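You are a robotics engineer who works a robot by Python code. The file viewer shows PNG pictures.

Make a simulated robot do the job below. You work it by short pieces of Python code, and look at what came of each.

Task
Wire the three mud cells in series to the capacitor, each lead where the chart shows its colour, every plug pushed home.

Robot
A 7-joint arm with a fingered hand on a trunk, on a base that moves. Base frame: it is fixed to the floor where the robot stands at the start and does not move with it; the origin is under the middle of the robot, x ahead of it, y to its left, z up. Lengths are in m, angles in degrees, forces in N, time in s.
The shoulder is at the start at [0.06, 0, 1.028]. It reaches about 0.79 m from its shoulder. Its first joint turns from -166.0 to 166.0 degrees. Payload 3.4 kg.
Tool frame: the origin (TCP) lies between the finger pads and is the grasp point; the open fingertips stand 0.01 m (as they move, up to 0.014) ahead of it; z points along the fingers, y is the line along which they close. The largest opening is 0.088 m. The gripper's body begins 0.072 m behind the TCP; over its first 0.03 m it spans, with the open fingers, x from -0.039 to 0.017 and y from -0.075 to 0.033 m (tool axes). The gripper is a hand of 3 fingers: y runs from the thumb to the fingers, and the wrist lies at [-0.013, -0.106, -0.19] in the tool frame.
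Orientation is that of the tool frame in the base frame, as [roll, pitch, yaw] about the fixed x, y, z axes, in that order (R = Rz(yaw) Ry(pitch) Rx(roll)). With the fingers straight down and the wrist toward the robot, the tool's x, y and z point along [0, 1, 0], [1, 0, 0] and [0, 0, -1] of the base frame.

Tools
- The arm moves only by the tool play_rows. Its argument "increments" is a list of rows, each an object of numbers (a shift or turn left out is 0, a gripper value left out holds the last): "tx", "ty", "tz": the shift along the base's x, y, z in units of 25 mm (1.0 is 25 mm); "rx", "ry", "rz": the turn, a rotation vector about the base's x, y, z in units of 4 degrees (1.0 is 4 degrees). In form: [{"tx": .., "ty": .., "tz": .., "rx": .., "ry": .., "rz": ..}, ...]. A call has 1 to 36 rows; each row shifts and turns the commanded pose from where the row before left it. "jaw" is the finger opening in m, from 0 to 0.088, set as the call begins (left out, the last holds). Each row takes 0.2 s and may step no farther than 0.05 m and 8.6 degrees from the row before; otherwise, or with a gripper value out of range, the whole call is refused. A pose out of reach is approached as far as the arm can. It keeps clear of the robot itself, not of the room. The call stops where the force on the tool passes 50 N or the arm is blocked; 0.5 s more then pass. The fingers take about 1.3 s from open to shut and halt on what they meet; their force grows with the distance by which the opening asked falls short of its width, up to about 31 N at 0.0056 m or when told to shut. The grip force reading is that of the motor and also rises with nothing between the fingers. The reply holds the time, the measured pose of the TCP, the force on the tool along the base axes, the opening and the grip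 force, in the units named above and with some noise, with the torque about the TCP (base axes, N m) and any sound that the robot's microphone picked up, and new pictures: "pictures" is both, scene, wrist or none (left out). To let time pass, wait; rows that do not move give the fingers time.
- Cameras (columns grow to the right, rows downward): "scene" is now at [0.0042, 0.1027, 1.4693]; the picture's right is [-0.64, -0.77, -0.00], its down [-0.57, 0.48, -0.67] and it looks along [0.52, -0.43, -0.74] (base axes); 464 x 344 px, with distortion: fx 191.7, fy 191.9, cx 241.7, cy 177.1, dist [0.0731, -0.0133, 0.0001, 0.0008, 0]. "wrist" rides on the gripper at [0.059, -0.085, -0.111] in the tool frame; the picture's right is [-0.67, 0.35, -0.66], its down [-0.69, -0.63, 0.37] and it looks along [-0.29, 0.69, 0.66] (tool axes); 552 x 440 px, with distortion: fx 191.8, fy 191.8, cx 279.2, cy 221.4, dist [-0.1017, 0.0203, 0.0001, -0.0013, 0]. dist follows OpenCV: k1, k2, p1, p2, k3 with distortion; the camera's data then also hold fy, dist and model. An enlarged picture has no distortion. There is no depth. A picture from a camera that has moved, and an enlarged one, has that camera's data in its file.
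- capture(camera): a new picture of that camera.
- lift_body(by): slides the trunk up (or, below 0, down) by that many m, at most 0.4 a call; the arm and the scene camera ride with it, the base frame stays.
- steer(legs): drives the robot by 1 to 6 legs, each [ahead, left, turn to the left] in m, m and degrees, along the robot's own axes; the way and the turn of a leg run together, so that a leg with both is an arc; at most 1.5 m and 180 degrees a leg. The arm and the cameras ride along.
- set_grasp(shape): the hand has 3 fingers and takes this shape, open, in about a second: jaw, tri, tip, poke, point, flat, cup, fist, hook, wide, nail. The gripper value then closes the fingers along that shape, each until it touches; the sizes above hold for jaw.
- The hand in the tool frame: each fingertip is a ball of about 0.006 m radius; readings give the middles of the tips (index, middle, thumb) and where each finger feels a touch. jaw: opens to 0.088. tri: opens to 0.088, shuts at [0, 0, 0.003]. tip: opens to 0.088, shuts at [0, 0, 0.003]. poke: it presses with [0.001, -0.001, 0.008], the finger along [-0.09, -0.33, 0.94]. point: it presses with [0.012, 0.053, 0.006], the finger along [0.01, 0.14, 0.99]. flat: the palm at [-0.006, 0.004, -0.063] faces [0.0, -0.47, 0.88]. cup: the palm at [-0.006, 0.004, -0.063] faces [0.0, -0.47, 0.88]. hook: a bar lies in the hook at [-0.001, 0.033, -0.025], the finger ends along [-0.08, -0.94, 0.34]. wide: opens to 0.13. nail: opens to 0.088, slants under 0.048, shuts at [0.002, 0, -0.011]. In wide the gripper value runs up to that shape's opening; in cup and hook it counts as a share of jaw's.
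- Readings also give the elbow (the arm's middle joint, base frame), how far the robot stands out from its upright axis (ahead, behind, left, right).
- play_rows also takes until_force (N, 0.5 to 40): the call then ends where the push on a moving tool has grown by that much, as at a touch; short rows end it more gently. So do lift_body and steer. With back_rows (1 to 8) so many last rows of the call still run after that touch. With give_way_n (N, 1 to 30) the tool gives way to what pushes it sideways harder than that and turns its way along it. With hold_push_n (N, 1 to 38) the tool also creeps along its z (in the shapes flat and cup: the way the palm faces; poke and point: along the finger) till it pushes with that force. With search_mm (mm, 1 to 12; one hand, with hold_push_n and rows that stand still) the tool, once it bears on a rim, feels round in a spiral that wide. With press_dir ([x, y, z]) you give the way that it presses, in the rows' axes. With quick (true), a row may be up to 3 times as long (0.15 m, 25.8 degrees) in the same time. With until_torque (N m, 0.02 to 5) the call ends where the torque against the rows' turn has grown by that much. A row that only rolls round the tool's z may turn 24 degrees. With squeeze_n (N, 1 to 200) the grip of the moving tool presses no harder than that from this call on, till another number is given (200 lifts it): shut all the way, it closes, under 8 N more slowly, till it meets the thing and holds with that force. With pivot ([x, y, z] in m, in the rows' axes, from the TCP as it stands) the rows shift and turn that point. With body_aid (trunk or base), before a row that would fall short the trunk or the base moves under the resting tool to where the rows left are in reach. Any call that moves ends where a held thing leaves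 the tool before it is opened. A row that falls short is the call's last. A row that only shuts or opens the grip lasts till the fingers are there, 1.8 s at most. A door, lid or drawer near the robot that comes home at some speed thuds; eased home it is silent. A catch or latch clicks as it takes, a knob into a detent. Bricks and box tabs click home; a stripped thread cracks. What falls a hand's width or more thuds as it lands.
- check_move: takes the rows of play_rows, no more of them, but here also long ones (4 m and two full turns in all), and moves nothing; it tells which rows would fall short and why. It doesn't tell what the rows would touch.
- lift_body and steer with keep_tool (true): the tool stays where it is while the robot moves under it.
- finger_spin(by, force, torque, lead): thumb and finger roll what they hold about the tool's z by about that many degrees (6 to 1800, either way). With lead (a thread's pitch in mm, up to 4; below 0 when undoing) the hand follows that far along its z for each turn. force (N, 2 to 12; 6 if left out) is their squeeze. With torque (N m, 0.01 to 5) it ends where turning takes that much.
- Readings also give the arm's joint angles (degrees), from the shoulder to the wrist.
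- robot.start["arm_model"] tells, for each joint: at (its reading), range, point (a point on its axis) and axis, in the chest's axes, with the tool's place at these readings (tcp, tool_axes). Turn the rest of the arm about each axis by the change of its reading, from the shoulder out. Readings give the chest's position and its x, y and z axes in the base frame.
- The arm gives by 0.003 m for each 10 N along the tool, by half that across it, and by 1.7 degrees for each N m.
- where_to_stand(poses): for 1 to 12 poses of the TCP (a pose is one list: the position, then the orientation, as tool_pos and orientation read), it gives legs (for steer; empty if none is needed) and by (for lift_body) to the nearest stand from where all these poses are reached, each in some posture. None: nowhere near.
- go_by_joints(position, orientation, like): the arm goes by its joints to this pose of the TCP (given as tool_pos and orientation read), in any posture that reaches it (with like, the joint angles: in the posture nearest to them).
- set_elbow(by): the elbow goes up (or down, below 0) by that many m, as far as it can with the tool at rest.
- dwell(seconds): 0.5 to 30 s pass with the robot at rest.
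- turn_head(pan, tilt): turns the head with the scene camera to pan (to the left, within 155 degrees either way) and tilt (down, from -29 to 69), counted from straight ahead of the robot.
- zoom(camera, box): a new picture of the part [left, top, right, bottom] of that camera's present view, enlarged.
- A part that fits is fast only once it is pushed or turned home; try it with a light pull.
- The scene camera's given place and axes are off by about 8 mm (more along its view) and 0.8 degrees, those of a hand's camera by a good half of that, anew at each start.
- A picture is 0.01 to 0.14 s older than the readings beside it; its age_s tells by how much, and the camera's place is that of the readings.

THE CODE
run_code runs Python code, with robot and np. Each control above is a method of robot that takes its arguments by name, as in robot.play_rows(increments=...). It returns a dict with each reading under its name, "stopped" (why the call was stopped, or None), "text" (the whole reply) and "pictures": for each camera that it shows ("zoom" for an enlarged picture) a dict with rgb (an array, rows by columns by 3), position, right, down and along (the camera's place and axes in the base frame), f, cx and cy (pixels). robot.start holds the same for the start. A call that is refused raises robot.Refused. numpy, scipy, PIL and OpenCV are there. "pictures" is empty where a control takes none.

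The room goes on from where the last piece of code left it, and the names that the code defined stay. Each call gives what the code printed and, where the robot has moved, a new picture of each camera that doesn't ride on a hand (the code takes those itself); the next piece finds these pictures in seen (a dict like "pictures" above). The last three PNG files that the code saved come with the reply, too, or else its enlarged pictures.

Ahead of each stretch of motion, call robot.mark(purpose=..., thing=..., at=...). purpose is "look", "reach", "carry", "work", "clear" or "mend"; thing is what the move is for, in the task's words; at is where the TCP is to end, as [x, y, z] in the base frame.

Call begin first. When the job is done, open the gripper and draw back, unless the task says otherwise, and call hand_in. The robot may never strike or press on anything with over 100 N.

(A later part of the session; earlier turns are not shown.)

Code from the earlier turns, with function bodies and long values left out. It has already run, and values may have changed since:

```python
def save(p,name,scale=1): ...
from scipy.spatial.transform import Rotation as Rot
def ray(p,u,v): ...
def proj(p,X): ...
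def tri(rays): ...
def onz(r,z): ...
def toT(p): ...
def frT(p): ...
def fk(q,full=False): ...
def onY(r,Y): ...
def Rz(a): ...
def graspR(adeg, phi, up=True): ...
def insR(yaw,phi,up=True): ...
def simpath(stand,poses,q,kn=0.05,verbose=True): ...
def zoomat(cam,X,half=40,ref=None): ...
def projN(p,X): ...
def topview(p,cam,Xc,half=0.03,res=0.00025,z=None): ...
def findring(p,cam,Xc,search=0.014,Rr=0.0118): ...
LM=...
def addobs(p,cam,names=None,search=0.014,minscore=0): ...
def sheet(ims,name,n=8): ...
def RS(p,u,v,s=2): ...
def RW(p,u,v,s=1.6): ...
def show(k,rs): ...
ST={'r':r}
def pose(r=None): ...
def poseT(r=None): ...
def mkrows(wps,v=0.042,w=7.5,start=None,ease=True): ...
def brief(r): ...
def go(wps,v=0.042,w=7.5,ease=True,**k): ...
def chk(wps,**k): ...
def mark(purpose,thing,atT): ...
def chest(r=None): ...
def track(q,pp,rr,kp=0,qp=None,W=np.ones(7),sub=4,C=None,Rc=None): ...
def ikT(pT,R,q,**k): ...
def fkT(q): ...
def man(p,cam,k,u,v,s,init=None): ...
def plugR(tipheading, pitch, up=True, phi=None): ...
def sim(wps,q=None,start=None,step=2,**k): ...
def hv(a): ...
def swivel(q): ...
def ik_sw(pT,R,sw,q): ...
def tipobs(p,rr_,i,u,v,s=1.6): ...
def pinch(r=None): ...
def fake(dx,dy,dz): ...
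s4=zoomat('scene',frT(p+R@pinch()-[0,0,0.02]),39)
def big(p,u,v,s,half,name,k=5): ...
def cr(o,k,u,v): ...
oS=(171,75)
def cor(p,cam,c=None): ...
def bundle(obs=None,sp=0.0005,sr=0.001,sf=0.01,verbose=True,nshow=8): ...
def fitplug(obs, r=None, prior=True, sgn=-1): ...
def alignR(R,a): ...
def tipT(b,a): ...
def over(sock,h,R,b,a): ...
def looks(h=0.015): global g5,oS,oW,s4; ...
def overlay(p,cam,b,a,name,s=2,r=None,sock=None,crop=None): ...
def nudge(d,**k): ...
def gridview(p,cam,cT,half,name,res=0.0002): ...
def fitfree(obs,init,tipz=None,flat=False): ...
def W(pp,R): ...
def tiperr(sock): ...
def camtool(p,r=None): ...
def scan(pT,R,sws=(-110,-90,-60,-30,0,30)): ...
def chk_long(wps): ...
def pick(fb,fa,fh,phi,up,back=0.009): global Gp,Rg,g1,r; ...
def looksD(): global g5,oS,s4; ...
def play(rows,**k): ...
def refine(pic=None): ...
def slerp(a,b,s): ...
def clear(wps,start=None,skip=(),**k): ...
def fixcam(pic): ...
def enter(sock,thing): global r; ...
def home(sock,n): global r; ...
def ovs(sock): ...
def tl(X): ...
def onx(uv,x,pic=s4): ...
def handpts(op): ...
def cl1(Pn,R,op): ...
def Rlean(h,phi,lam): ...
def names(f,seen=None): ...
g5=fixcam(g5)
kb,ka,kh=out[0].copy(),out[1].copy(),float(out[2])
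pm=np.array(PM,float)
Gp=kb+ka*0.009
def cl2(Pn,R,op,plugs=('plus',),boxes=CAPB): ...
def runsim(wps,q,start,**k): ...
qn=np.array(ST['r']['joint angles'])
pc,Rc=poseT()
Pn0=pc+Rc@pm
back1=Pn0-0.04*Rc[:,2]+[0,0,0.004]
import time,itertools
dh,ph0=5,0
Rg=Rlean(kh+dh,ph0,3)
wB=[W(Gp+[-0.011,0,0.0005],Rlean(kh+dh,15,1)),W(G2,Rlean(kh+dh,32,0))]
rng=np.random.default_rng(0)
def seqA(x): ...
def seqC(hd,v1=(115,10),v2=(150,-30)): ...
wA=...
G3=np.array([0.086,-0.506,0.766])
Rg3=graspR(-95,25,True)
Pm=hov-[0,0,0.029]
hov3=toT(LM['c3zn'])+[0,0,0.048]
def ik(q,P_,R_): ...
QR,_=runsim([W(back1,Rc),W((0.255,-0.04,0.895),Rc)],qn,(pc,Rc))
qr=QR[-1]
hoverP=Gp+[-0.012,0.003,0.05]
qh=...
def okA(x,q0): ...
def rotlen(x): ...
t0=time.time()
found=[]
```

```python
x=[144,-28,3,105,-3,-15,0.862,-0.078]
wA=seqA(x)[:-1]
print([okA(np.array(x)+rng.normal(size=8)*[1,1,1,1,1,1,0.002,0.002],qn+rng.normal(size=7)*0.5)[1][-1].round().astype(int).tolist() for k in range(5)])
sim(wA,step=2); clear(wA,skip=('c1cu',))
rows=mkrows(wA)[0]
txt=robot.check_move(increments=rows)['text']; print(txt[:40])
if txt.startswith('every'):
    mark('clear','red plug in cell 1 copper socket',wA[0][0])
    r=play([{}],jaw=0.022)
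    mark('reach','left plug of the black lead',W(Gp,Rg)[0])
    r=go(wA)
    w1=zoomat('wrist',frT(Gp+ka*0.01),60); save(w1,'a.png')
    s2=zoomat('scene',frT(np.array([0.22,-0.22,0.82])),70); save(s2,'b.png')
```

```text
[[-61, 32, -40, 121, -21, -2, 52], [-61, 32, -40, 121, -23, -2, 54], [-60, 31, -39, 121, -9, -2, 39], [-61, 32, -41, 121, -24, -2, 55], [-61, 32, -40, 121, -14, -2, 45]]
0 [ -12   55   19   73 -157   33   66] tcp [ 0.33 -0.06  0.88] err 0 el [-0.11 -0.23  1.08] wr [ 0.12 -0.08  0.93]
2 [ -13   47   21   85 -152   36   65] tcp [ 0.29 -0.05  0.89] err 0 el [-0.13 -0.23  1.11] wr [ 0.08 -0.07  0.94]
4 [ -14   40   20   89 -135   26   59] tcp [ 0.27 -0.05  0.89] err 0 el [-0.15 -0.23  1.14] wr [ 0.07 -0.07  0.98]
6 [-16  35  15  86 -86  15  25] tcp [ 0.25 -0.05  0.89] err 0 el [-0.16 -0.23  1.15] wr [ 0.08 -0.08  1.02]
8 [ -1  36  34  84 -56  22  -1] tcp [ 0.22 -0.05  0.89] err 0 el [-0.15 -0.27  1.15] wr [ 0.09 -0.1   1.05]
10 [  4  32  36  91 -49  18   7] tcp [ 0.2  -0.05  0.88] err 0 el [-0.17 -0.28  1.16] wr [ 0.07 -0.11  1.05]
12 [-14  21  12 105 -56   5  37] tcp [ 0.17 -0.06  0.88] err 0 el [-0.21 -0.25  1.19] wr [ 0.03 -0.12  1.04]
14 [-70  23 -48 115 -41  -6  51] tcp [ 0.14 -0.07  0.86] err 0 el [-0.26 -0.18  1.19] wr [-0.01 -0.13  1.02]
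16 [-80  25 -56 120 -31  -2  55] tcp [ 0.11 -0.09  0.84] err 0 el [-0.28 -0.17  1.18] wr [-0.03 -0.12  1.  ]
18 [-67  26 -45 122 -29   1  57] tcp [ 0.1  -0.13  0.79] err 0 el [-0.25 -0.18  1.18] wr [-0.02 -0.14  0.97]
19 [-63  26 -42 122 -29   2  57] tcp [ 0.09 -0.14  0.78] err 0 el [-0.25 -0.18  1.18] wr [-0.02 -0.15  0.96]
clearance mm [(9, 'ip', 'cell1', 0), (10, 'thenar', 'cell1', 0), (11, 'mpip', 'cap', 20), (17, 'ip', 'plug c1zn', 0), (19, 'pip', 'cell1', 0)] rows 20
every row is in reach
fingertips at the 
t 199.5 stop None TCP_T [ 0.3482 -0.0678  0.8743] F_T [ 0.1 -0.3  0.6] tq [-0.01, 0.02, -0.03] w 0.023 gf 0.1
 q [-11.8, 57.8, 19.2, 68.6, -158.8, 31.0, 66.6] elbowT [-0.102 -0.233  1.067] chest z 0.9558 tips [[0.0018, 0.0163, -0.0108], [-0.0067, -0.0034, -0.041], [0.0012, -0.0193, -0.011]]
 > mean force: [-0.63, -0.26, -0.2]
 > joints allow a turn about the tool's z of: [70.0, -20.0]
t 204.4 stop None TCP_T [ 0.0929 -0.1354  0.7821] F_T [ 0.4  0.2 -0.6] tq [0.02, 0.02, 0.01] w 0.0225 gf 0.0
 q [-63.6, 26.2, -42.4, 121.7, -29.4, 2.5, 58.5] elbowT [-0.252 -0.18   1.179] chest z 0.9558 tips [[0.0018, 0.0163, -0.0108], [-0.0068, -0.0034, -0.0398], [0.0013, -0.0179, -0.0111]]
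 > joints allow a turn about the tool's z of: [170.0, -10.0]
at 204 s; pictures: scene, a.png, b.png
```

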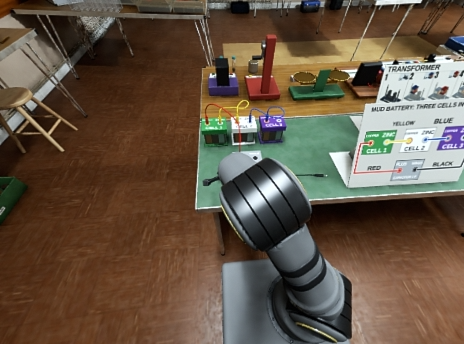

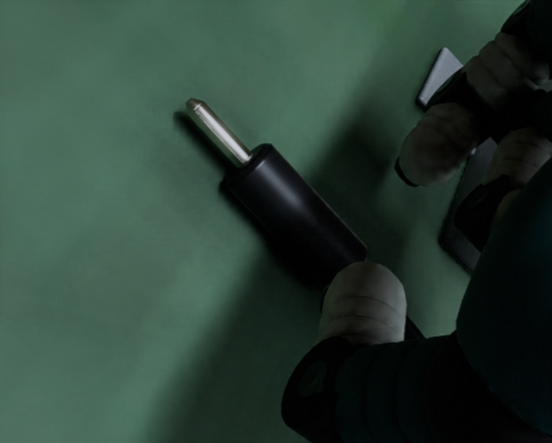

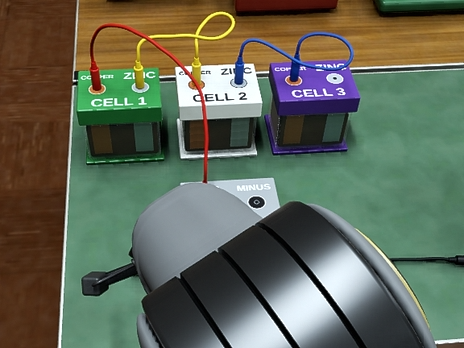

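```python
print([np.round(projN(cor(w1,'wrist'),frT(kb+ka*s_)),1) for s_ in (0,0.03,0.046)])
ob=[(w1,'wrist','bf',250,165,1),(w1,'wrist','tip',190,101,1),(w1,'wrist','edge',366,249,1),(w1,'wrist','edge',275,149,1)]
out=fitfree(ob,(*kb,kh,0),flat=True)
kb2,ka2,kh2=out[0].copy(),out[1].copy(),float(out[2])
Gp=(kb+kb2)/2+hv((kh+kh2)/2)*0.0095; Gp[2]=0.766; print(Gp)
G2=Gp+[-0.019,0,0.0005]
wB=[W(Gp+[-0.011,0,0.0005],Rlean(kh+dh,15,1)),W(G2,Rlean(kh+dh,32,0))]
q_=sim([W(Gp+[-0.001,0,0.011],Rg),W(Gp,Rg)],v=0.006)
q_=sim(wB,q=q_,start=W(Gp,Rg),w=5)
q_=sim(seqC(-15),q=q_,start=wB[-1],step=3)
```

```text
[array([345.9, 274. ]), array([245.3, 169.2]), array([188.1, 109.7])]
back [ 0.0976 -0.1423  0.7661] heading 84.3 pitch -0.0 tip [ 0.1022 -0.0966  0.7661] cost 3.3
[ 0.0982 -0.133   0.766 ]
0 [-63  26 -42 122 -29   2  58] tcp [ 0.09 -0.14  0.78] err 0 el [-0.25 -0.18  1.18] wr [-0.02 -0.15  0.96]
2 [-62  28 -41 121 -29   1  59] tcp [ 0.1  -0.14  0.77] err 0 el [-0.24 -0.17  1.17] wr [-0.02 -0.15  0.96]
4 [-61  31 -41 121 -29  -1  59] tcp [ 0.1  -0.14  0.76] err 0 el [-0.24 -0.16  1.17] wr [-0.02 -0.15  0.95]
6 [-61  32 -41 121 -28  -2  59] tcp [ 0.1  -0.14  0.75] err 0 el [-0.23 -0.16  1.16] wr [-0.02 -0.15  0.94]
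0 [-59  31 -39 121 -29  -4  59] tcp [ 0.1  -0.13  0.75] err 0 el [-0.23 -0.17  1.17] wr [-0.02 -0.16  0.94]
2 [-43  26 -26 124 -34  -9  62] tcp [ 0.09 -0.13  0.76] err 0 el [-0.22 -0.2   1.18] wr [-0.02 -0.18  0.94]
4 [-29  25 -16 127 -44 -18  71] tcp [ 0.08 -0.13  0.76] err 0 el [-0.21 -0.23  1.18] wr [-0.02 -0.21  0.93]
6 [-22  26 -13 128 -50 -28  77] tcp [ 0.08 -0.13  0.76] err 0 el [-0.19 -0.24  1.18] wr [-0.02 -0.24  0.91]
7 [-21  26 -12 128 -51 -30  79] tcp [ 0.08 -0.13  0.76] err 0 el [-0.19 -0.24  1.17] wr [-0.02 -0.24  0.91]
0 [-19  24 -11 128 -59 -28  84] tcp [ 0.08 -0.13  0.77] err 0 el [-0.2  -0.25  1.18] wr [-0.02 -0.24  0.93]
3 [ -19   14  -14  123 -106  -26  111] tcp [ 0.08 -0.15  0.83] err 0 el [-0.24 -0.27  1.2 ] wr [-0.   -0.25  1.  ]
6 [ -24    8  -17  122 -132  -23  116] tcp [ 0.08 -0.18  0.85] err 0 el [-0.26 -0.27  1.21] wr [-0.   -0.25  1.04]
9 [ -22    7  -16  123 -135  -16   97] tcp [ 0.1  -0.22  0.85] err 0 el [-0.27 -0.27  1.21] wr [-0.01 -0.25  1.04]
12 [ -9   8  -6 126 -82 -14  22] tcp [ 0.12 -0.24  0.86] err 0 el [-0.26 -0.28  1.21] wr [-0.02 -0.27  1.02]
15 [ -9  16 -12 125 -54 -32 -26] tcp [ 0.16 -0.25  0.85] err 0 el [-0.23 -0.28  1.2 ] wr [-0.01 -0.31  0.98]
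18 [-10  27 -15 128 -35 -56 -57] tcp [ 0.18 -0.26  0.84] err 0 el [-0.18 -0.27  1.17] wr [-0.02 -0.32  0.91]
19 [-10  31 -15 127 -31 -61 -62] tcp [ 0.18 -0.26  0.82] err 0 el [-0.17 -0.27  1.16] wr [-0.02 -0.31  0.89]
at 204 s; pictures: none, as the robot has not moved
```

```python
mark('reach','left plug of the black lead',W(Gp,Rg)[0])
Gq=Gp-0.0005*Rg[:,1]; Gq[2]=0.766
r=go([W(Gq+[-0.001,0,0.011],Rg)],v=0.008,ease=False,until_force=4)
if r['stopped'] is None:
    r=go([W(Gq+[0,0,-0.003],Rg)],v=0.002,ease=False,until_force=3)
pc,Rc=poseT(); print('pinch-G',pc+Rc@pm-Gp)
w1=zoomat('wrist',frT(Gp),50); save(w1,'b.png')
```

```text
t 205.6 stop None TCP_T [ 0.098  -0.1355  0.7655] F_T [-0.1 -0.   0.2] tq [-0.02, 0.0, 0.02] w 0.0225 gf 0.1
 q [-59.9, 29.4, -39.2, 120.3, -28.9, 0.4, 58.2] elbowT [-0.24  -0.172  1.17 ] chest z 0.9558 tips [[0.0018, 0.0163, -0.0108], [-0.0068, -0.0034, -0.0398], [0.0013, -0.0179, -0.0111]]
 > joints allow a turn about the tool's z of: [170.0, -360.0]
t 207.6 stop stopped in row 7: the force on the tool changed by as much as was asked; the commanded pose now lies on the row's line, as far along as the tool got TCP_T [ 0.0984 -0.136   0.755 ] F_T [-0.5 -0.2  2.1] tq [-0.02, 0.07, 0.01] w 0.0226 gf 0.1
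 q [-61.5, 32.1, -40.9, 120.5, -27.7, -2.0, 58.9] elbowT [-0.237 -0.161  1.164] chest z 0.9558 tips [[0.0018, 0.0163, -0.0108], [-0.0068, -0.0034, -0.0398], [0.0016, -0.0169, -0.0128]]
 > touch: [-, -, [0.0012, -0.0181, -0.006]]
 > joints allow a turn about the tool's z of: [170.0, -360.0]
 > stopped in row 7: the force on the tool changed by as much as was asked; the commanded pose now lies on the row's line, as far along as the tool got
pinch-G [-0.001  -0.0009  0.0002]
at 208 s; pictures: scene, b.png
```

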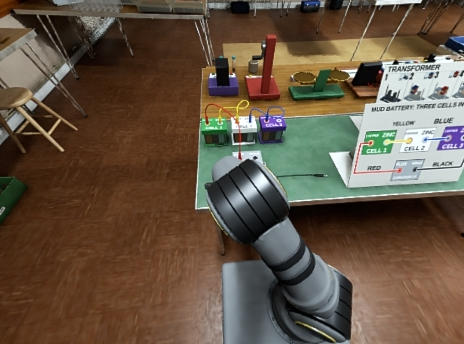

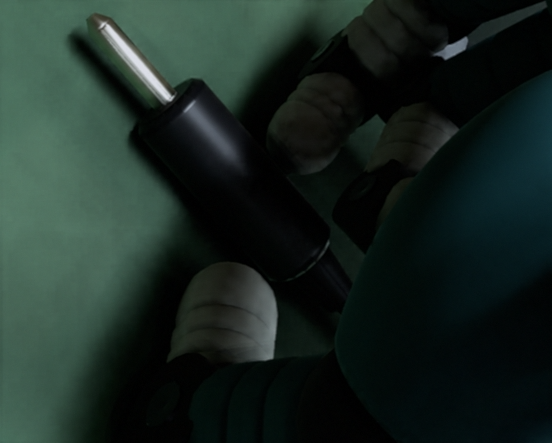

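```python
r=play([{}],jaw=0.0,squeeze_n=8,hold_push_n=3)
pc,Rc=poseT(); pm=pinch().copy(); Pn0=pc+Rc@pm; print(Pn0,r['opening'] if 'opening' in r else '')
w1=zoomat('wrist',frT(Gp),50); save(w1,'a.png')
wB=[W(Pn0+[-0.011,0.001,0.0005],Rlean(kh+dh,16,1)),W(Pn0+[-0.019,0.001,0.0006],Rlean(kh+dh,35,0))]
out=mkrows(wB,w=5)
print([cl2(out[1][i]+out[2][i].as_matrix()@pm,out[2][i].as_matrix(),0.009) for i in range(len(out[1]))])
txt=robot.check_move(increments=out[0])['text']; print(txt[:30])
tips_ok=np.linalg.norm(np.array(r['tips'][0])-np.array(r['tips'][2])) if 'tips' in r else None
print(list(r.keys()))
```

```text
t 209.7 stop None TCP_T [ 0.099  -0.1366  0.7544] F_T [ 0.4 -0.   3.7] tq [0.05, 0.05, 0.03] w 0.0089 gf 8.4
 q [-61.5, 32.5, -41.0, 120.5, -27.6, -2.4, 58.9] elbowT [-0.231 -0.161  1.159] chest z 0.9559 tips [[0.0031, 0.0082, -0.0111], [-0.0071, -0.0031, -0.0481], [0.0017, -0.0107, -0.0134]]
 > touch: [[0.0038, 0.0045, -0.0107], -, [0.0023, -0.0085, -0.0119]]
 > joints allow a turn about the tool's z of: [170.0, -360.0]
[ 0.097  -0.1342  0.7665] 
[(np.float64(7.4), 'mmcp-box'), (np.float64(6.7), 'mmcp-box'), (np.float64(5.0), 'mmcp-box'), (np.float64(3.5), 'mmcp-box'), (np.float64(3.3), 'mmcp-box'), (np.float64(4.4), 'mmcp-box'), (np.float64(6.4), 'mmcp-box'), (np.float64(8.2), 'mmcp-box'), (np.float64(9.4), 'mmcp-box'), (np.float64(9.9), 'mmcp-box')]
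every row is in reach
fingerti
['stopped', 'text', 't', 'tool_pos', 'orientation', 'wrist_force', 'ft_torque', 'width', 'grip_force', 'shape', 'fingertips', 'touch', 'joint angles', 'elbow', "joints allow a turn about the tool's z of", 'trunk travel left (down, up)', 'robot x, y, heading', 'stands out', 'chest position', 'chest axes', 'head pan, tilt', 'pictures', 'raw_pos']
at 210 s; pictures: scene, a.png
```

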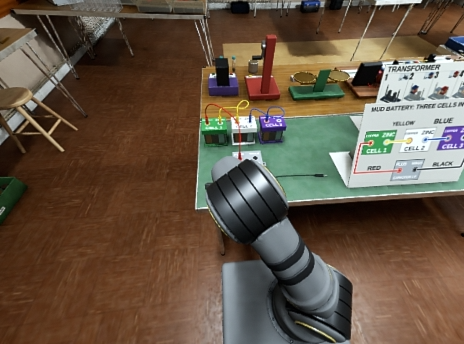

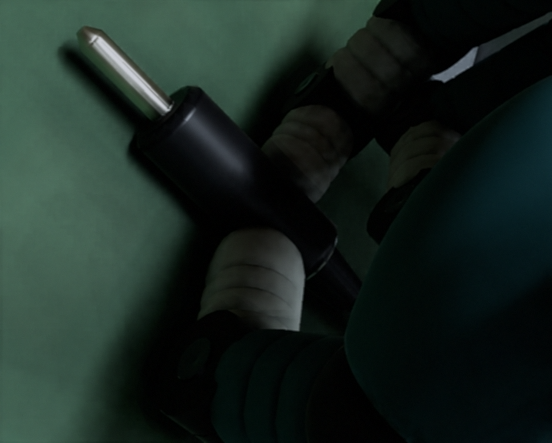

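```python
wB=[W(Pn0+[-0.012,0.001,0.0003],Rlean(kh+dh,12,1)),W(Pn0+[-0.019,0.001,0.0003],Rlean(kh+dh,35,0))]
out=mkrows(wB,w=5)
print([cl2(out[1][i]+out[2][i].as_matrix()@pm,out[2][i].as_matrix(),0.009)[0] for i in range(len(out[1]))])
txt=robot.check_move(increments=out[0])['text']; print(txt[:30])
if txt.startswith('every'):
    mark('carry','left plug of the black lead',wB[-1][0])
    r=play(out[0],jaw=0.0,squeeze_n=8)
    pc,Rc=poseT()
    w1=zoomat('wrist',frT(pc+Rc@pinch()),55); save(w1,'b.png')
    s1=zoomat('scene',frT(np.array([0.12,-0.33,0.78])),75); save(s1,'a.png')
```

```text
[np.float64(7.4), np.float64(7.0), np.float64(6.1), np.float64(5.8), np.float64(5.7), np.float64(6.8), np.float64(8.4), np.float64(9.5), np.float64(9.9), np.float64(9.9)]
every row is in reach
fingerti
t 212.0 stop None TCP_T [ 0.0795 -0.1279  0.7557] F_T [ 1.2 -1.6  4.3] tq [-0.01, 0.05, 0.0] w 0.0084 gf 7.6
 q [-16.8, 27.6, -9.1, 128.0, -51.2, -32.7, 78.6] elbowT [-0.184 -0.254  1.173] chest z 0.9559 tips [[0.0031, 0.0082, -0.0111], [-0.0068, -0.002, -0.0483], [0.0017, -0.0107, -0.0134]]
 > touch: [[0.0022, 0.0066, -0.0099], -, [0.0018, -0.0077, -0.0119]]
 > joints allow a turn about the tool's z of: [190.0, -340.0]
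at 212 s; pictures: scene, b.png, a.png
```

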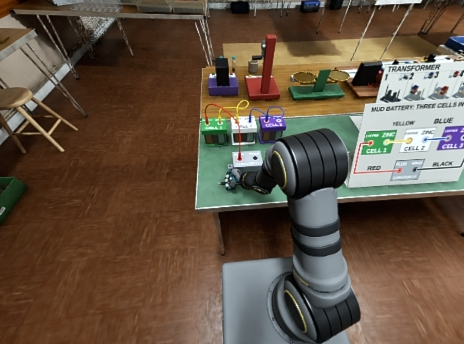

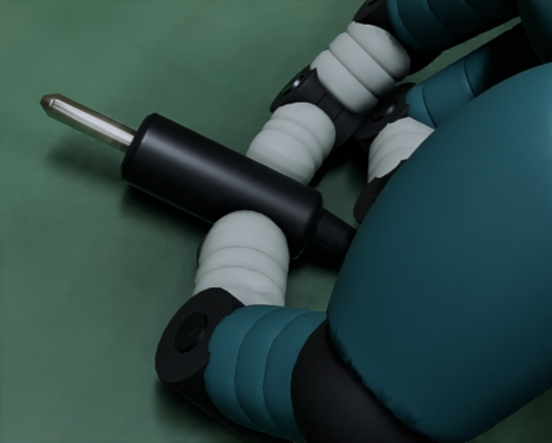

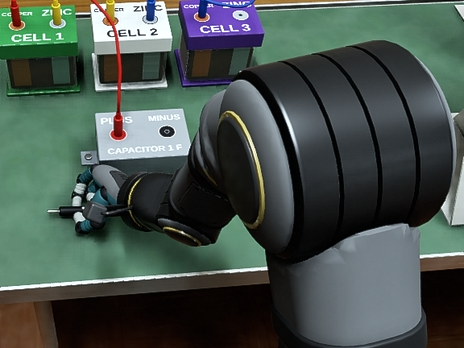

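```python
s1=zoomat('scene',frT(pc+Rc@pinch()),18); save(s1,'a.png')
w1f=fixcam(w1)
ob=[(w1f,'wrist','bb',304,222,1),(w1f,'wrist','bf',138,147,1),(w1f,'wrist','tip',41,100,1),(w1f,'wrist','edge',158,114,1),(w1f,'wrist','edge',315,188,1),(w1f,'wrist','edge',128,181,1)]
b_,a_=fitplug(ob,sgn=+1)
print([np.round(projN(cor(s1,'scene'),frT(pc+Rc@(b_+a_*s_))),1) for s_ in (0,0.03,0.046)])
```

```text
back [-0.0048  0.0005 -0.0136] axis [ 0.9379 -0.1425  0.3163] phi 18.6 side -8.2 pinch from back 0.0074 off [ 0.0002 -0.0007 -0.001 ] cost 10.8 | axis_T [-0.1552  0.9478  0.2787] tip_T [ 0.073  -0.096   0.7769]
[array([211.4, 149.9]), array([117.1, 152.9]), array([ 65.6, 154.6])]
at 212 s; pictures: a.png
```

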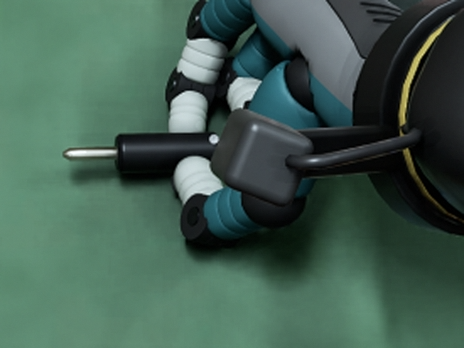

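```python
pm=pinch().copy(); Pn0=pc+Rc@pm
Ri=insR(-15,17,False)
hov=toT(LM['minus'])+[0,0,0.052]
wC=[W(Pn0+[0,-0.003,0.025],graspR(96,31,False)),W((0.078,-0.175,0.845),graspR(112,0,False)),W((0.118,-0.24,0.868),graspR(142,-42,False)),W(hov,Ri)]
sim(wC); clear(wC)
rows,pp_,rr_=mkrows(wC)
for i in range(0,len(pp_),1):
    R_=rr_[i].as_matrix()
    print(i,'tip',np.round(pp_[i]+R_@(b_+a_*0.046),3),cl2(pp_[i]+R_@pm,R_,0.008))
txt=robot.check_move(increments=rows)['text']; print(txt[:30])
```

```text
0 [-16  25  -9 128 -58 -30  82] tcp [ 0.08 -0.13  0.77] err 0 el [-0.2  -0.26  1.18] wr [-0.02 -0.25  0.92]
2 [-15  17  -8 125 -89 -24 101] tcp [ 0.08 -0.14  0.8 ] err 0 el [-0.22 -0.27  1.19] wr [-0.01 -0.25  0.97]
4 [ -22   12  -14  124 -119  -18  120] tcp [ 0.08 -0.16  0.82] err 0 el [-0.25 -0.27  1.2 ] wr [-0.01 -0.24  1.01]
6 [ -34    8  -23  125 -148  -12  137] tcp [ 0.08 -0.18  0.84] err 0 el [-0.27 -0.26  1.21] wr [-0.02 -0.22  1.03]
8 [ -42    6  -31  126 -164   -8  140] tcp [ 0.09 -0.21  0.85] err 1 el [-0.28 -0.26  1.21] wr [-0.02 -0.23  1.03]
10 [ -27    5  -18  127 -158   -2  116] tcp [ 0.11 -0.23  0.86] err 0 el [-0.28 -0.27  1.21] wr [-0.03 -0.24  1.03]
12 [  39    9   47  130 -164    9  106] tcp [ 0.12 -0.25  0.86] err 2 el [-0.27 -0.31  1.21] wr [-0.03 -0.26  1.01]
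14 [  64   28   72  132 -164   23   75] tcp [ 0.14 -0.25  0.86] err 4 el [-0.24 -0.39  1.18] wr [-0.03 -0.27  0.98]
16 [  73   64   80  131 -164   31   32] tcp [ 0.16 -0.26  0.85] err 12 el [-0.23 -0.51  1.07] wr [-0.03 -0.3   0.95]
18 [  76   89   84  128 -164   29   -2] tcp [ 0.18 -0.26  0.85] err 4 el [-0.24 -0.54  0.96] wr [-0.02 -0.31  0.92]
clearance mm [(0, 'ip', 'table', 0), (6, 'pip', 'table', 0), (7, 'mpip', 'table', 0), (8, 'mcp', 'cap', 0), (8, 'mmcp', 'cap', 0)] rows 19
0 tip [ 0.073 -0.096  0.777] (np.float64(9.8), 'mmcp-box')
1 tip [ 0.071 -0.097  0.789] (np.float64(9.1), 'mmcp-box')
2 tip [ 0.069 -0.101  0.804] (np.float64(15.5), 'mmcp-box')
3 tip [ 0.066 -0.108  0.816] (np.float64(22.9), 'mpip-box')
4 tip [ 0.064 -0.118  0.824] (np.float64(29.4), 'dip-box')
5 tip [ 0.062 -0.129  0.829] (np.float64(34.1), 'dip-box')
6 tip [ 0.061 -0.14   0.831] (np.float64(40.0), 'dip-box')
7 tip [ 0.06  -0.152  0.833] (np.float64(44.9), 'dip-box')
8 tip [ 0.062 -0.166  0.834] (np.float64(48.5), 'dip-box')
9 tip [ 0.067 -0.181  0.836] (np.float64(51.0), 'pip-plus')
10 tip [ 0.073 -0.196  0.837] (np.float64(47.6), 'dip-plus')
11 tip [ 0.081 -0.21   0.837] (np.float64(44.8), 'dip-plus')
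12 tip [ 0.09  -0.222  0.836] (np.float64(42.6), 'dip-plus')
13 tip [ 0.1   -0.232  0.834] (np.float64(40.1), 'pip-plus')
14 tip [ 0.11  -0.239  0.832] (np.float64(37.0), 'pip-plus')
15 tip [ 0.122 -0.246  0.829] (np.float64(33.7), 'pip-plus')
16 tip [ 0.135 -0.252  0.826] (np.float64(30.0), 'pip-plus')
17 tip [ 0.15  -0.257  0.824] (np.float64(25.3), 'pip-plus')
18 tip [ 0.162 -0.26   0.821] (np.float64(21.5), 'pip-plus')
19 tip [ 0.168 -0.261  0.82 ] (np.float64(19.8), 'pip-plus')
every row is in reach
fingerti
at 212 s; pictures: scene
```

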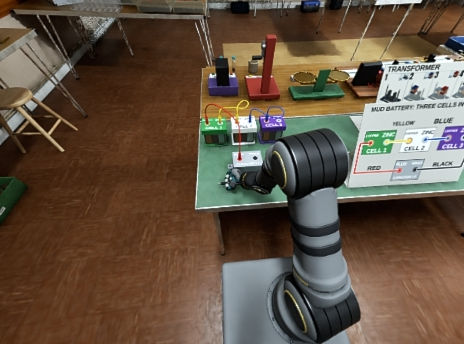

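```python
for v1,v2 in (((115,12),(145,-30)),((120,15),(152,-28)),((125,10),(155,-38)),((130,15),(160,-32))):
    wC=[W(Pn0+[0,-0.003,0.025],graspR(98,32,False)),W((0.078,-0.175,0.845),graspR(*v1,False)),W((0.118,-0.24,0.868),graspR(*v2,False)),W(hov,Ri)]
    Q_,e_=runsim(wC,ST['r']['joint angles'],(pc,Rc))
    print(v1,v2,len(Q_),round(e_),'max q6',Q_[:,5].max().round(),'min q5',Q_[:,4].min().round(),Q_[-1].round(),np.abs(np.diff(Q_,axis=0)).max().round())
    clear(wC)
```

```text
(115, 12) (145, -30) 20 0 max q6 -15.0 min q5 -131.0 [-11.  24. -16. 128. -34. -55. -58.] 29.0
clearance mm [(0, 'ip', 'table', 0), (6, 'pip', 'table', 0), (7, 'mpip', 'table', 0), (8, 'mcp', 'cap', 0), (8, 'mmcp', 'cap', 0)] rows 20
(120, 15) (152, -28) 20 0 max q6 -23.0 min q5 -126.0 [ -9.  24. -14. 128. -35. -55. -59.] 24.0
clearance mm [(0, 'ip', 'table', 0), (6, 'pip', 'table', 0), (7, 'mpip', 'table', 0), (8, 'mcp', 'cap', 0), (8, 'mmcp', 'cap', 0)] rows 20
(125, 10) (155, -38) 20 0 max q6 -21.0 min q5 -126.0 [-10.  24. -15. 128. -35. -55. -58.] 25.0
clearance mm [(0, 'ip', 'table', 0), (6, 'pip', 'table', 0), (7, 'mpip', 'table', 0), (8, 'mcp', 'cap', 0), (8, 'mmcp', 'cap', 0)] rows 20
(130, 15) (160, -32) 21 0 max q6 -28.0 min q5 -125.0 [ -7.  24. -12. 128. -35. -54. -59.] 21.0
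clearance mm [(0, 'ip', 'table', 0), (6, 'pip', 'table', 0), (7, 'mpip', 'table', 0), (8, 'mcp', 'cap', 0), (8, 'mmcp', 'cap', 0)] rows 21
at 212 s; pictures: none, as the robot has not moved
```

```python
wC=[W(Pn0+[0,-0.003,0.025],graspR(98,32,False)),W((0.078,-0.175,0.845),graspR(122,14,False)),W((0.118,-0.24,0.868),graspR(153,-32,False)),W(hov,Ri)]
rows,pp_,rr_=mkrows(wC)
print(min(cl2(pp_[i]+rr_[i].as_matrix()@pm,rr_[i].as_matrix(),0.008) for i in range(len(pp_))))
txt=robot.check_move(increments=rows)['text']; print(txt[:30])
if txt.startswith('every'):
    mark('carry','black plug to the capacitor minus socket',wC[-1][0])
    r=play(rows,jaw=0.0,squeeze_n=200)
    looksD()
```

```text
(np.float64(8.3), 'mmcp-box')
every row is in reach
fingerti
t 217.1 stop None TCP_T [ 0.179  -0.2582  0.8549] F_T [-0.6  0.3 -0.5] tq [-0.01, 0.01, -0.01] w 0.0054 gf 30.5
 q [-7.7, 24.0, -12.1, 127.9, -34.3, -53.6, -59.4] elbowT [-0.196 -0.277  1.18 ] chest z 0.9558 tips [[0.0034, 0.0071, -0.0113], [-0.0068, -0.002, -0.0483], [0.0025, -0.0104, -0.0119]]
 > touch: [[0.0034, 0.0049, -0.0111], -, [0.0023, -0.0066, -0.0125]]
 > joints allow a turn about the tool's z of: [360.0, -50.0]
b.png origin 151 95 k 7
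at 217 s; pictures: scene, a.png, b.png
```

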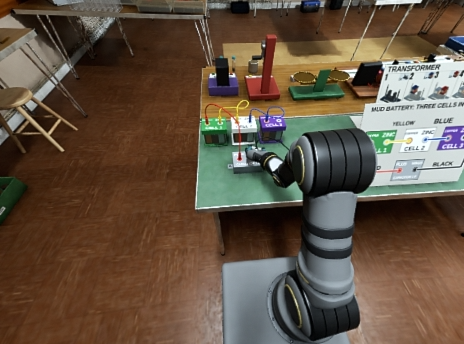

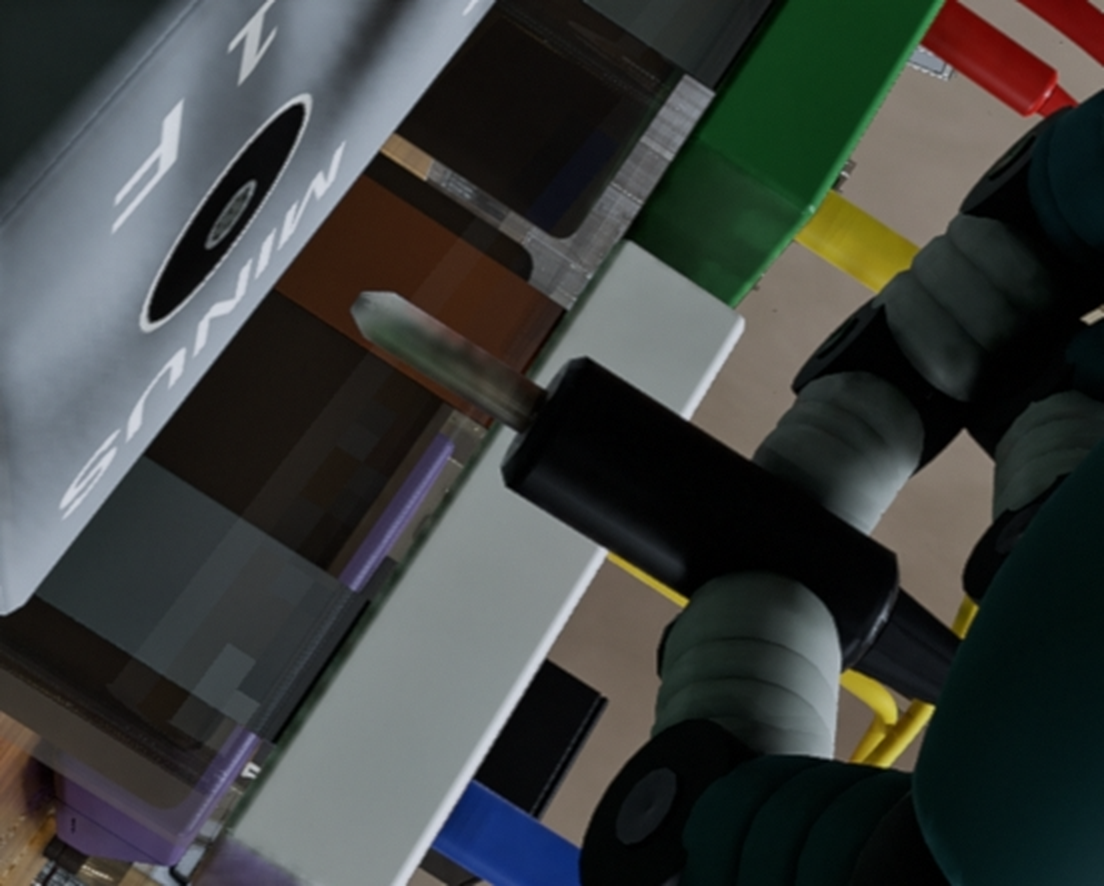

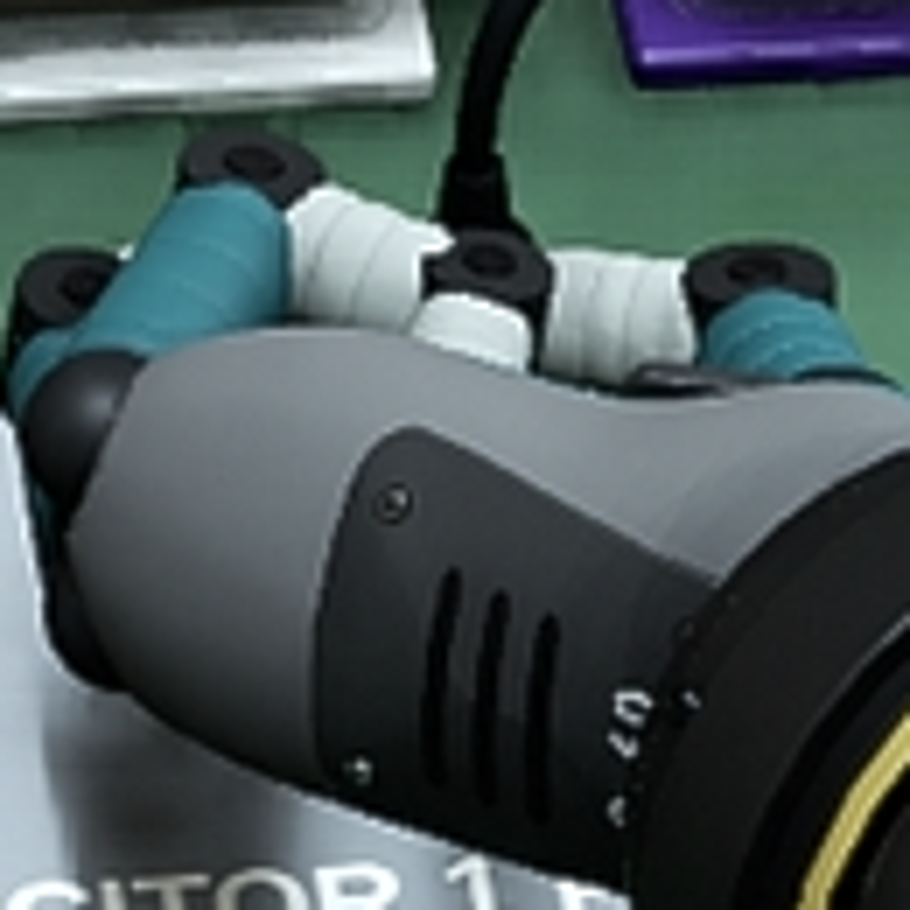

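```python
g5=fixcam(g5)
ob=[(g5,'wrist','tip',355,303,2),(g5,'wrist','bf',542,420,2),(g5,'wrist','bb',866,613,2),
    (g5,'wrist','edge',592,359,2),(g5,'wrist','edge',888,548,2),(g5,'wrist','edge',512,490,2),(g5,'wrist','edge',680,594,2),(g5,'wrist','ax',530,408,2),(g5,'wrist','ax',935,665,2),
    (s4,'scene','sr',*cr(oS,7,473,165),1)]
b_,a_=fitplug(ob,sgn=+1)
print('socket px',projN(cor(g5,'wrist'),LM['minus'])*2,'seen (230,214)')
tiperr('minus')
```

```text
back [-0.0044 -0.0014 -0.0143] axis [ 0.9689 -0.0594  0.24  ] phi 13.9 side -3.4 pinch from back 0.0078 off [-0.0002  0.0002  0.0008] cost 11.2 | axis_T [-0.0724 -0.0482 -0.9962] tip_T [ 0.1634 -0.2585  0.8175]
socket px [251.8208 216.9122] seen (230,214)
tip-socket [-0.0039 -0.0027  0.0112]
at 217 s; pictures: none, as the robot has not moved
```

```python
LM['minus']=frT(toT(LM['minus'])+np.array([-0.0003,-0.0008,-0.0008]))
pc,Rc=poseT()
Ri=alignR(Rc,a_)
tg=over('minus',0.003,Ri,b_,a_)
clear([(tg,Ri),(tg-[0,0,0.019],Ri)])
print('cam z at home',(tg-[0,0,0.019]+Ri@np.array([0.063,-0.094,-0.12])))
mark('carry','black plug to the capacitor minus socket',tg)
r=go([(tg,Ri)],v=0.004,w=3,ease=False)
looksD()
```

```text
clearance mm [(4, 'cam', 'table', 2), (8, 'pip', 'plug plus', 0), (14, 'ip', 'cap', 2), (14, 'thenar', 'cap', 2), (18, 'pip', 'cap', 2)] rows 2
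cam z at home [ 0.0288 -0.3125  0.7902]
t 218.0 stop None TCP_T [ 0.1801 -0.257   0.8474] F_T [ 0.4 -1.  -0.3] tq [0.0, 0.02, 0.01] w 0.0054 gf 30.9
 q [-8.5, 29.0, -13.4, 127.8, -30.8, -63.1, -60.8] elbowT [-0.18  -0.276  1.168] chest z 0.9561 tips [[0.0034, 0.0071, -0.0113], [-0.0068, -0.002, -0.0483], [0.0025, -0.0104, -0.0119]]
 > touch: [[0.0032, 0.0045, -0.011], -, [0.0023, -0.0072, -0.0126]]
 > joints allow a turn about the tool's z of: [360.0, -60.0]
b.png origin 151 95 k 7
at 218 s; pictures: scene, a.png, b.png
```

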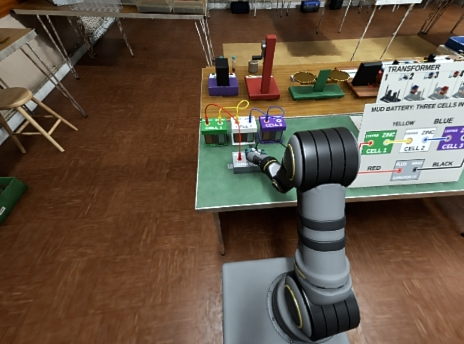

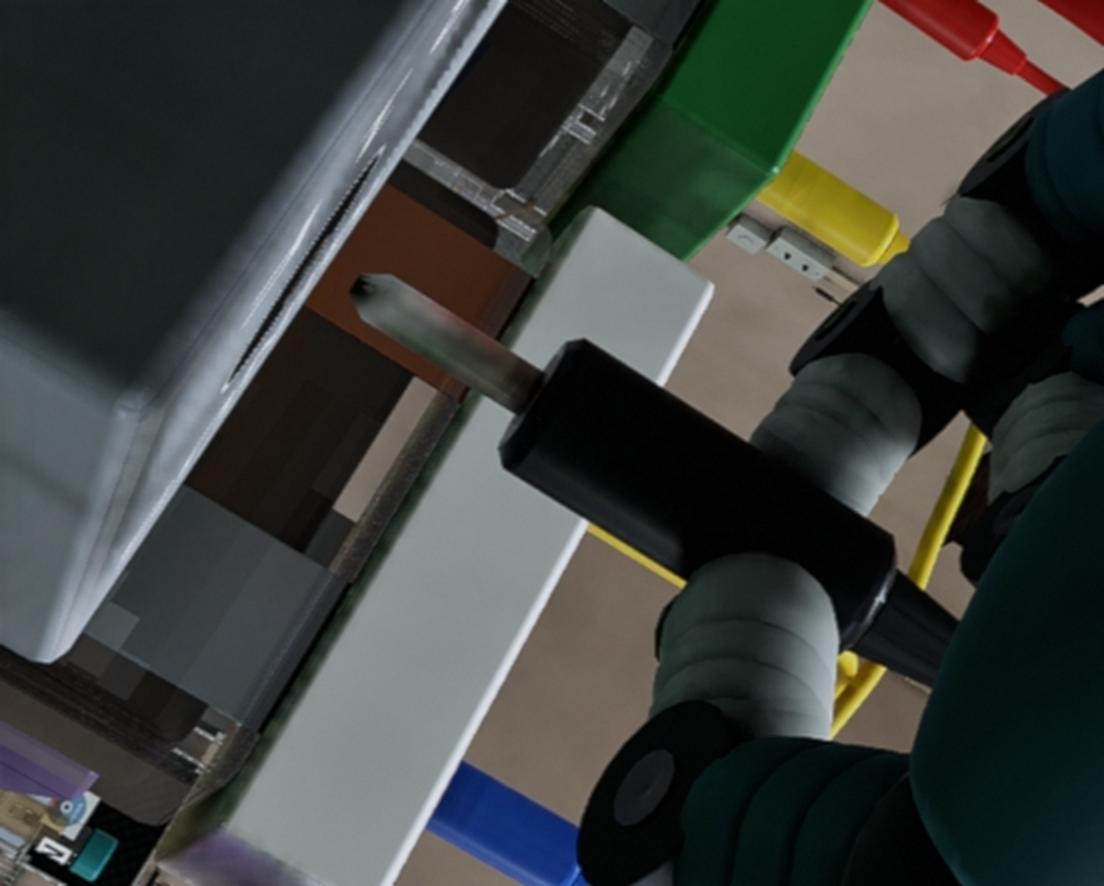

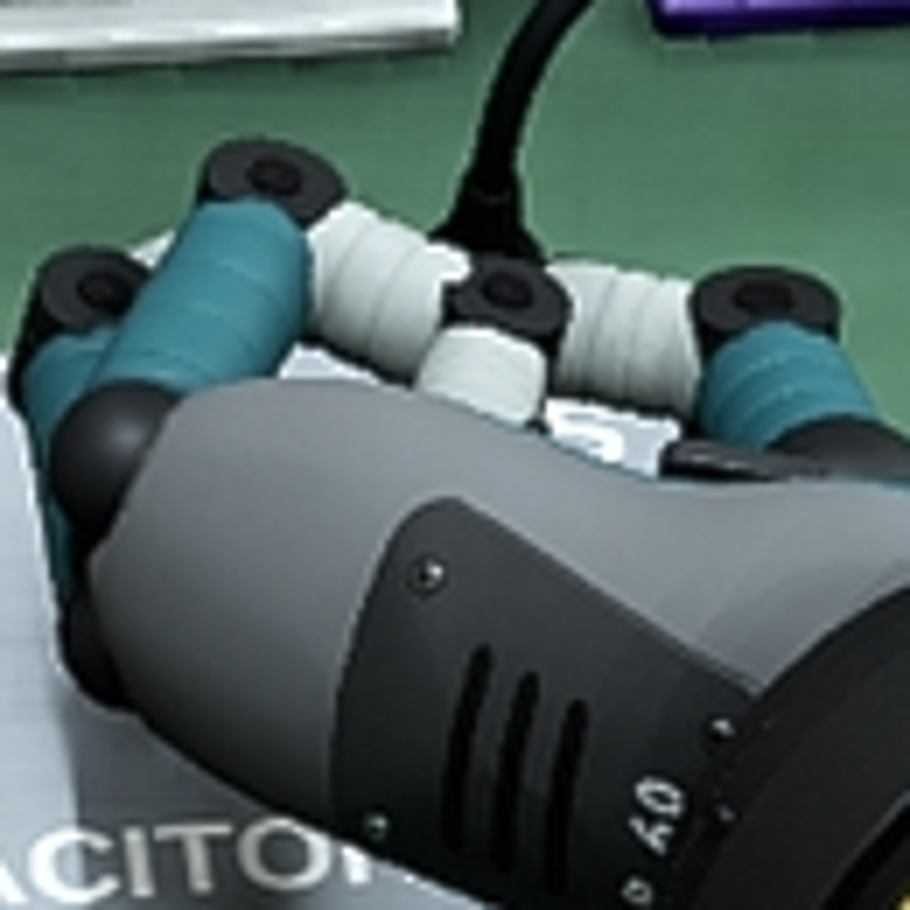

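```python
g5=fixcam(g5)
ob=[(g5,'wrist','tip',354,285,2),(g5,'wrist','bf',540,402,2),(g5,'wrist','bb',863,594,2),
    (g5,'wrist','edge',590,341,2),(g5,'wrist','edge',886,531,2),(g5,'wrist','edge',509,472,2),(g5,'wrist','edge',678,575,2),(g5,'wrist','ax',528,390,2),(g5,'wrist','ax',935,648,2),
    (s4,'scene','sr',*cr(oS,7,492,180),1)]
b_,a_=fitplug(ob,sgn=+1)
print('socket px',projN(cor(g5,'wrist'),LM['minus'])*2,'seen (304,269)')
tiperr('minus')
```

```text
back [-0.0044 -0.0014 -0.0142] axis [ 0.969  -0.0589  0.2401] phi 13.9 side -3.4 pinch from back 0.0078 off [-0.0002  0.0002  0.0007] cost 11.2 | axis_T [-0.0005  0.0058 -1.    ] tip_T [ 0.1673 -0.2552  0.809 ]
socket px [310.445  274.8037] seen (304,269)
tip-socket [0.0004 0.0014 0.0035]
at 218 s; pictures: none, as the robot has not moved
```

```python
pc,Rc=poseT()
mark('work','black plug into the capacitor minus socket',pc-[0,0,0.02])
r=play([nudge([-0.0004,-0.0012,-0.001])]+[nudge([0,0,-0.002]) for _ in range(6)],until_force=3.5)
tiperr('minus')
looksD()
```

```text
t 220.1 stop stopped in row 7: the force on the tool changed by as much as was asked; the commanded pose now lies on the row's line, as far along as the tool got TCP_T [ 0.1806 -0.2579  0.8369] F_T [ 0.  -0.3 -0.8] tq [0.02, 0.01, -0.03] w 0.0052 gf 31.1
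 q [-8.3, 31.0, -13.2, 127.4, -30.3, -64.6, -61.5] elbowT [-0.172 -0.28   1.162] chest z 0.9561 tips [[0.0034, 0.0071, -0.0113], [-0.0068, -0.002, -0.0483], [0.0025, -0.0104, -0.0119]]
 > touch: [[0.0031, 0.0048, -0.0111], -, [0.0024, -0.0071, -0.0124]]
 > joints allow a turn about the tool's z of: [360.0, -350.0]
 > stopped in row 7: the force on the tool changed by as much as was asked; the commanded pose now lies on the row's line, as far along as the tool got
tip-socket [ 0.0009  0.0003 -0.0071]
b.png origin 150 96 k 7
at 220 s; pictures: scene, a.png, b.png
```

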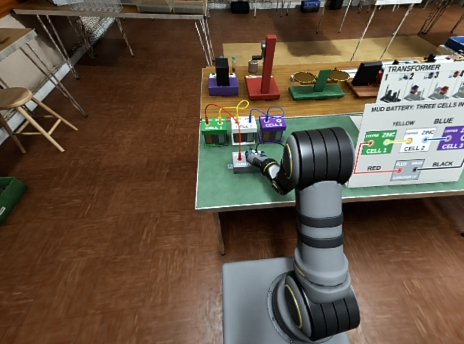

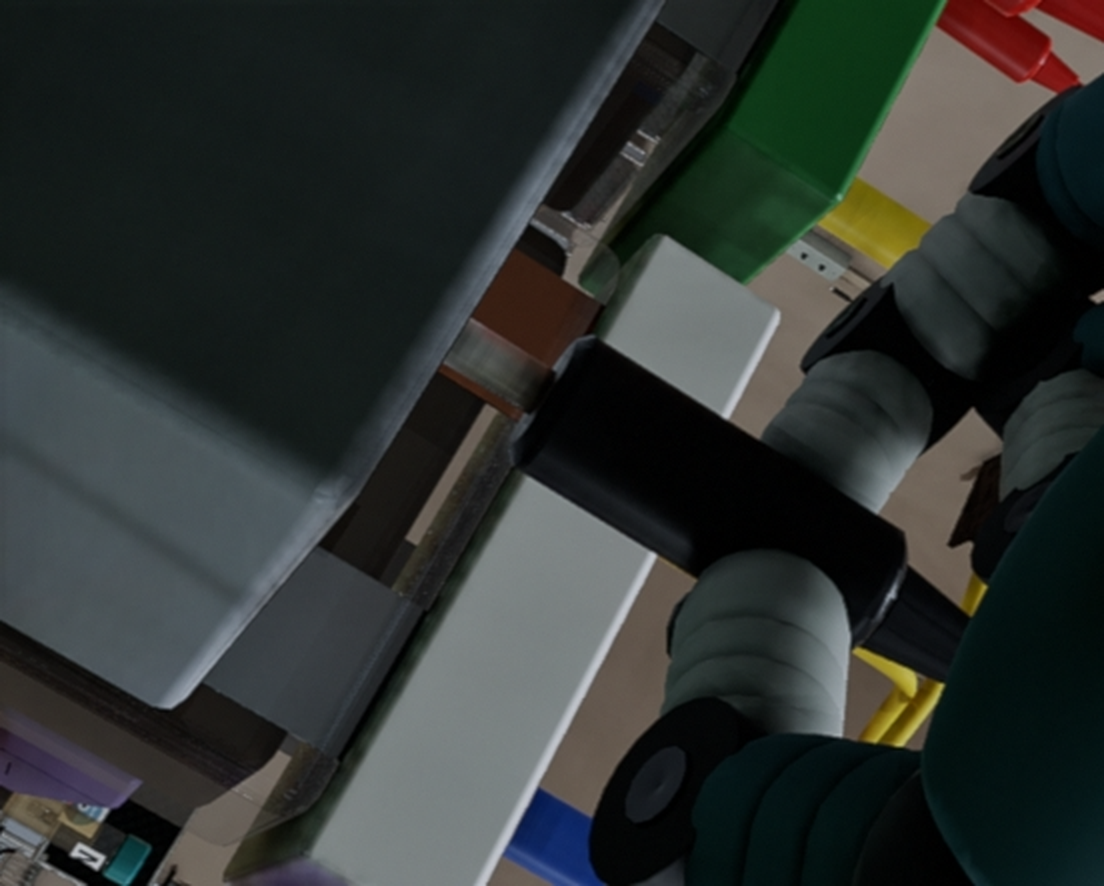

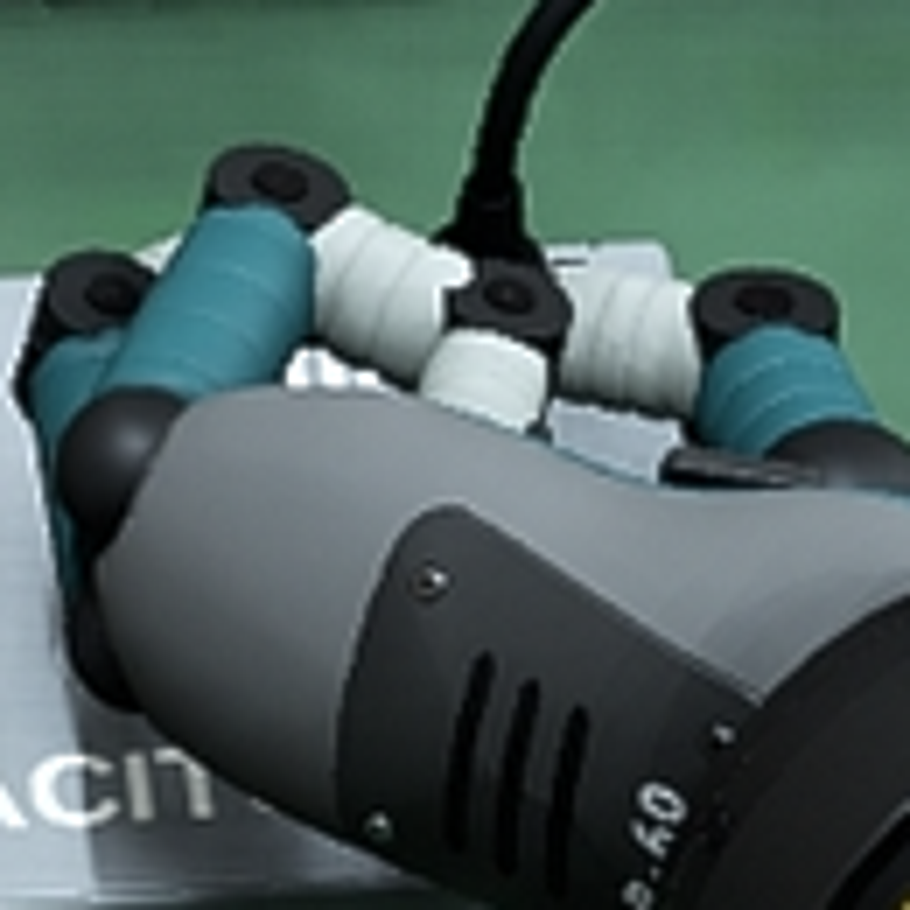

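```python
home('minus',8)
looksD()
s2=zoomat('scene',frT(np.array([0.18,-0.40,0.80])),70); save(s2,'c.png')
```

```text
t 222.2 stop None TCP_T [ 0.1801 -0.2565  0.8259] F_T [ 0.8  1.  10.7] tq [0.1, 0.11, -0.02] w 0.0051 gf 30.6
 q [-8.0, 33.8, -12.8, 126.6, -29.4, -66.7, -62.3] elbowT [-0.16  -0.274  1.157] chest z 0.9544 tips [[0.0034, 0.0071, -0.0113], [-0.0068, -0.002, -0.0483], [0.0007, -0.0102, -0.0131]]
 > mean force: [0.24, 0.2, 9.68]
 > touch: [[0.0033, 0.0046, -0.011], -, [0.0018, -0.0082, -0.0132]]
 > joints allow a turn about the tool's z of: [360.0, -350.0]
 > heard: snap
tip-socket [ 0.0006  0.0019 -0.0182]
t 223.5 stop None TCP_T [ 0.1805 -0.2583  0.8287] F_T [-0.6  1.8 -6.7] tq [-0.06, -0.07, 0.01] w 0.0051 gf 31.1
 q [-8.0, 32.8, -13.1, 127.0, -29.9, -65.8, -62.1] elbowT [-0.165 -0.279  1.159] chest z 0.9557 tips [[0.0034, 0.0071, -0.0113], [-0.0068, -0.002, -0.0483], [0.0029, -0.0107, -0.0127]]
 > mean force: [0.16, 0.94, -5.11]
 > touch: [[0.0027, 0.0049, -0.0108], -, [0.0027, -0.0073, -0.0117]]
 > joints allow a turn about the tool's z of: [360.0, -350.0]
tip-socket [ 0.0007 -0.0001 -0.0152]
b.png origin 150 96 k 7
at 224 s; pictures: scene, a.png, b.png, c.png
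```

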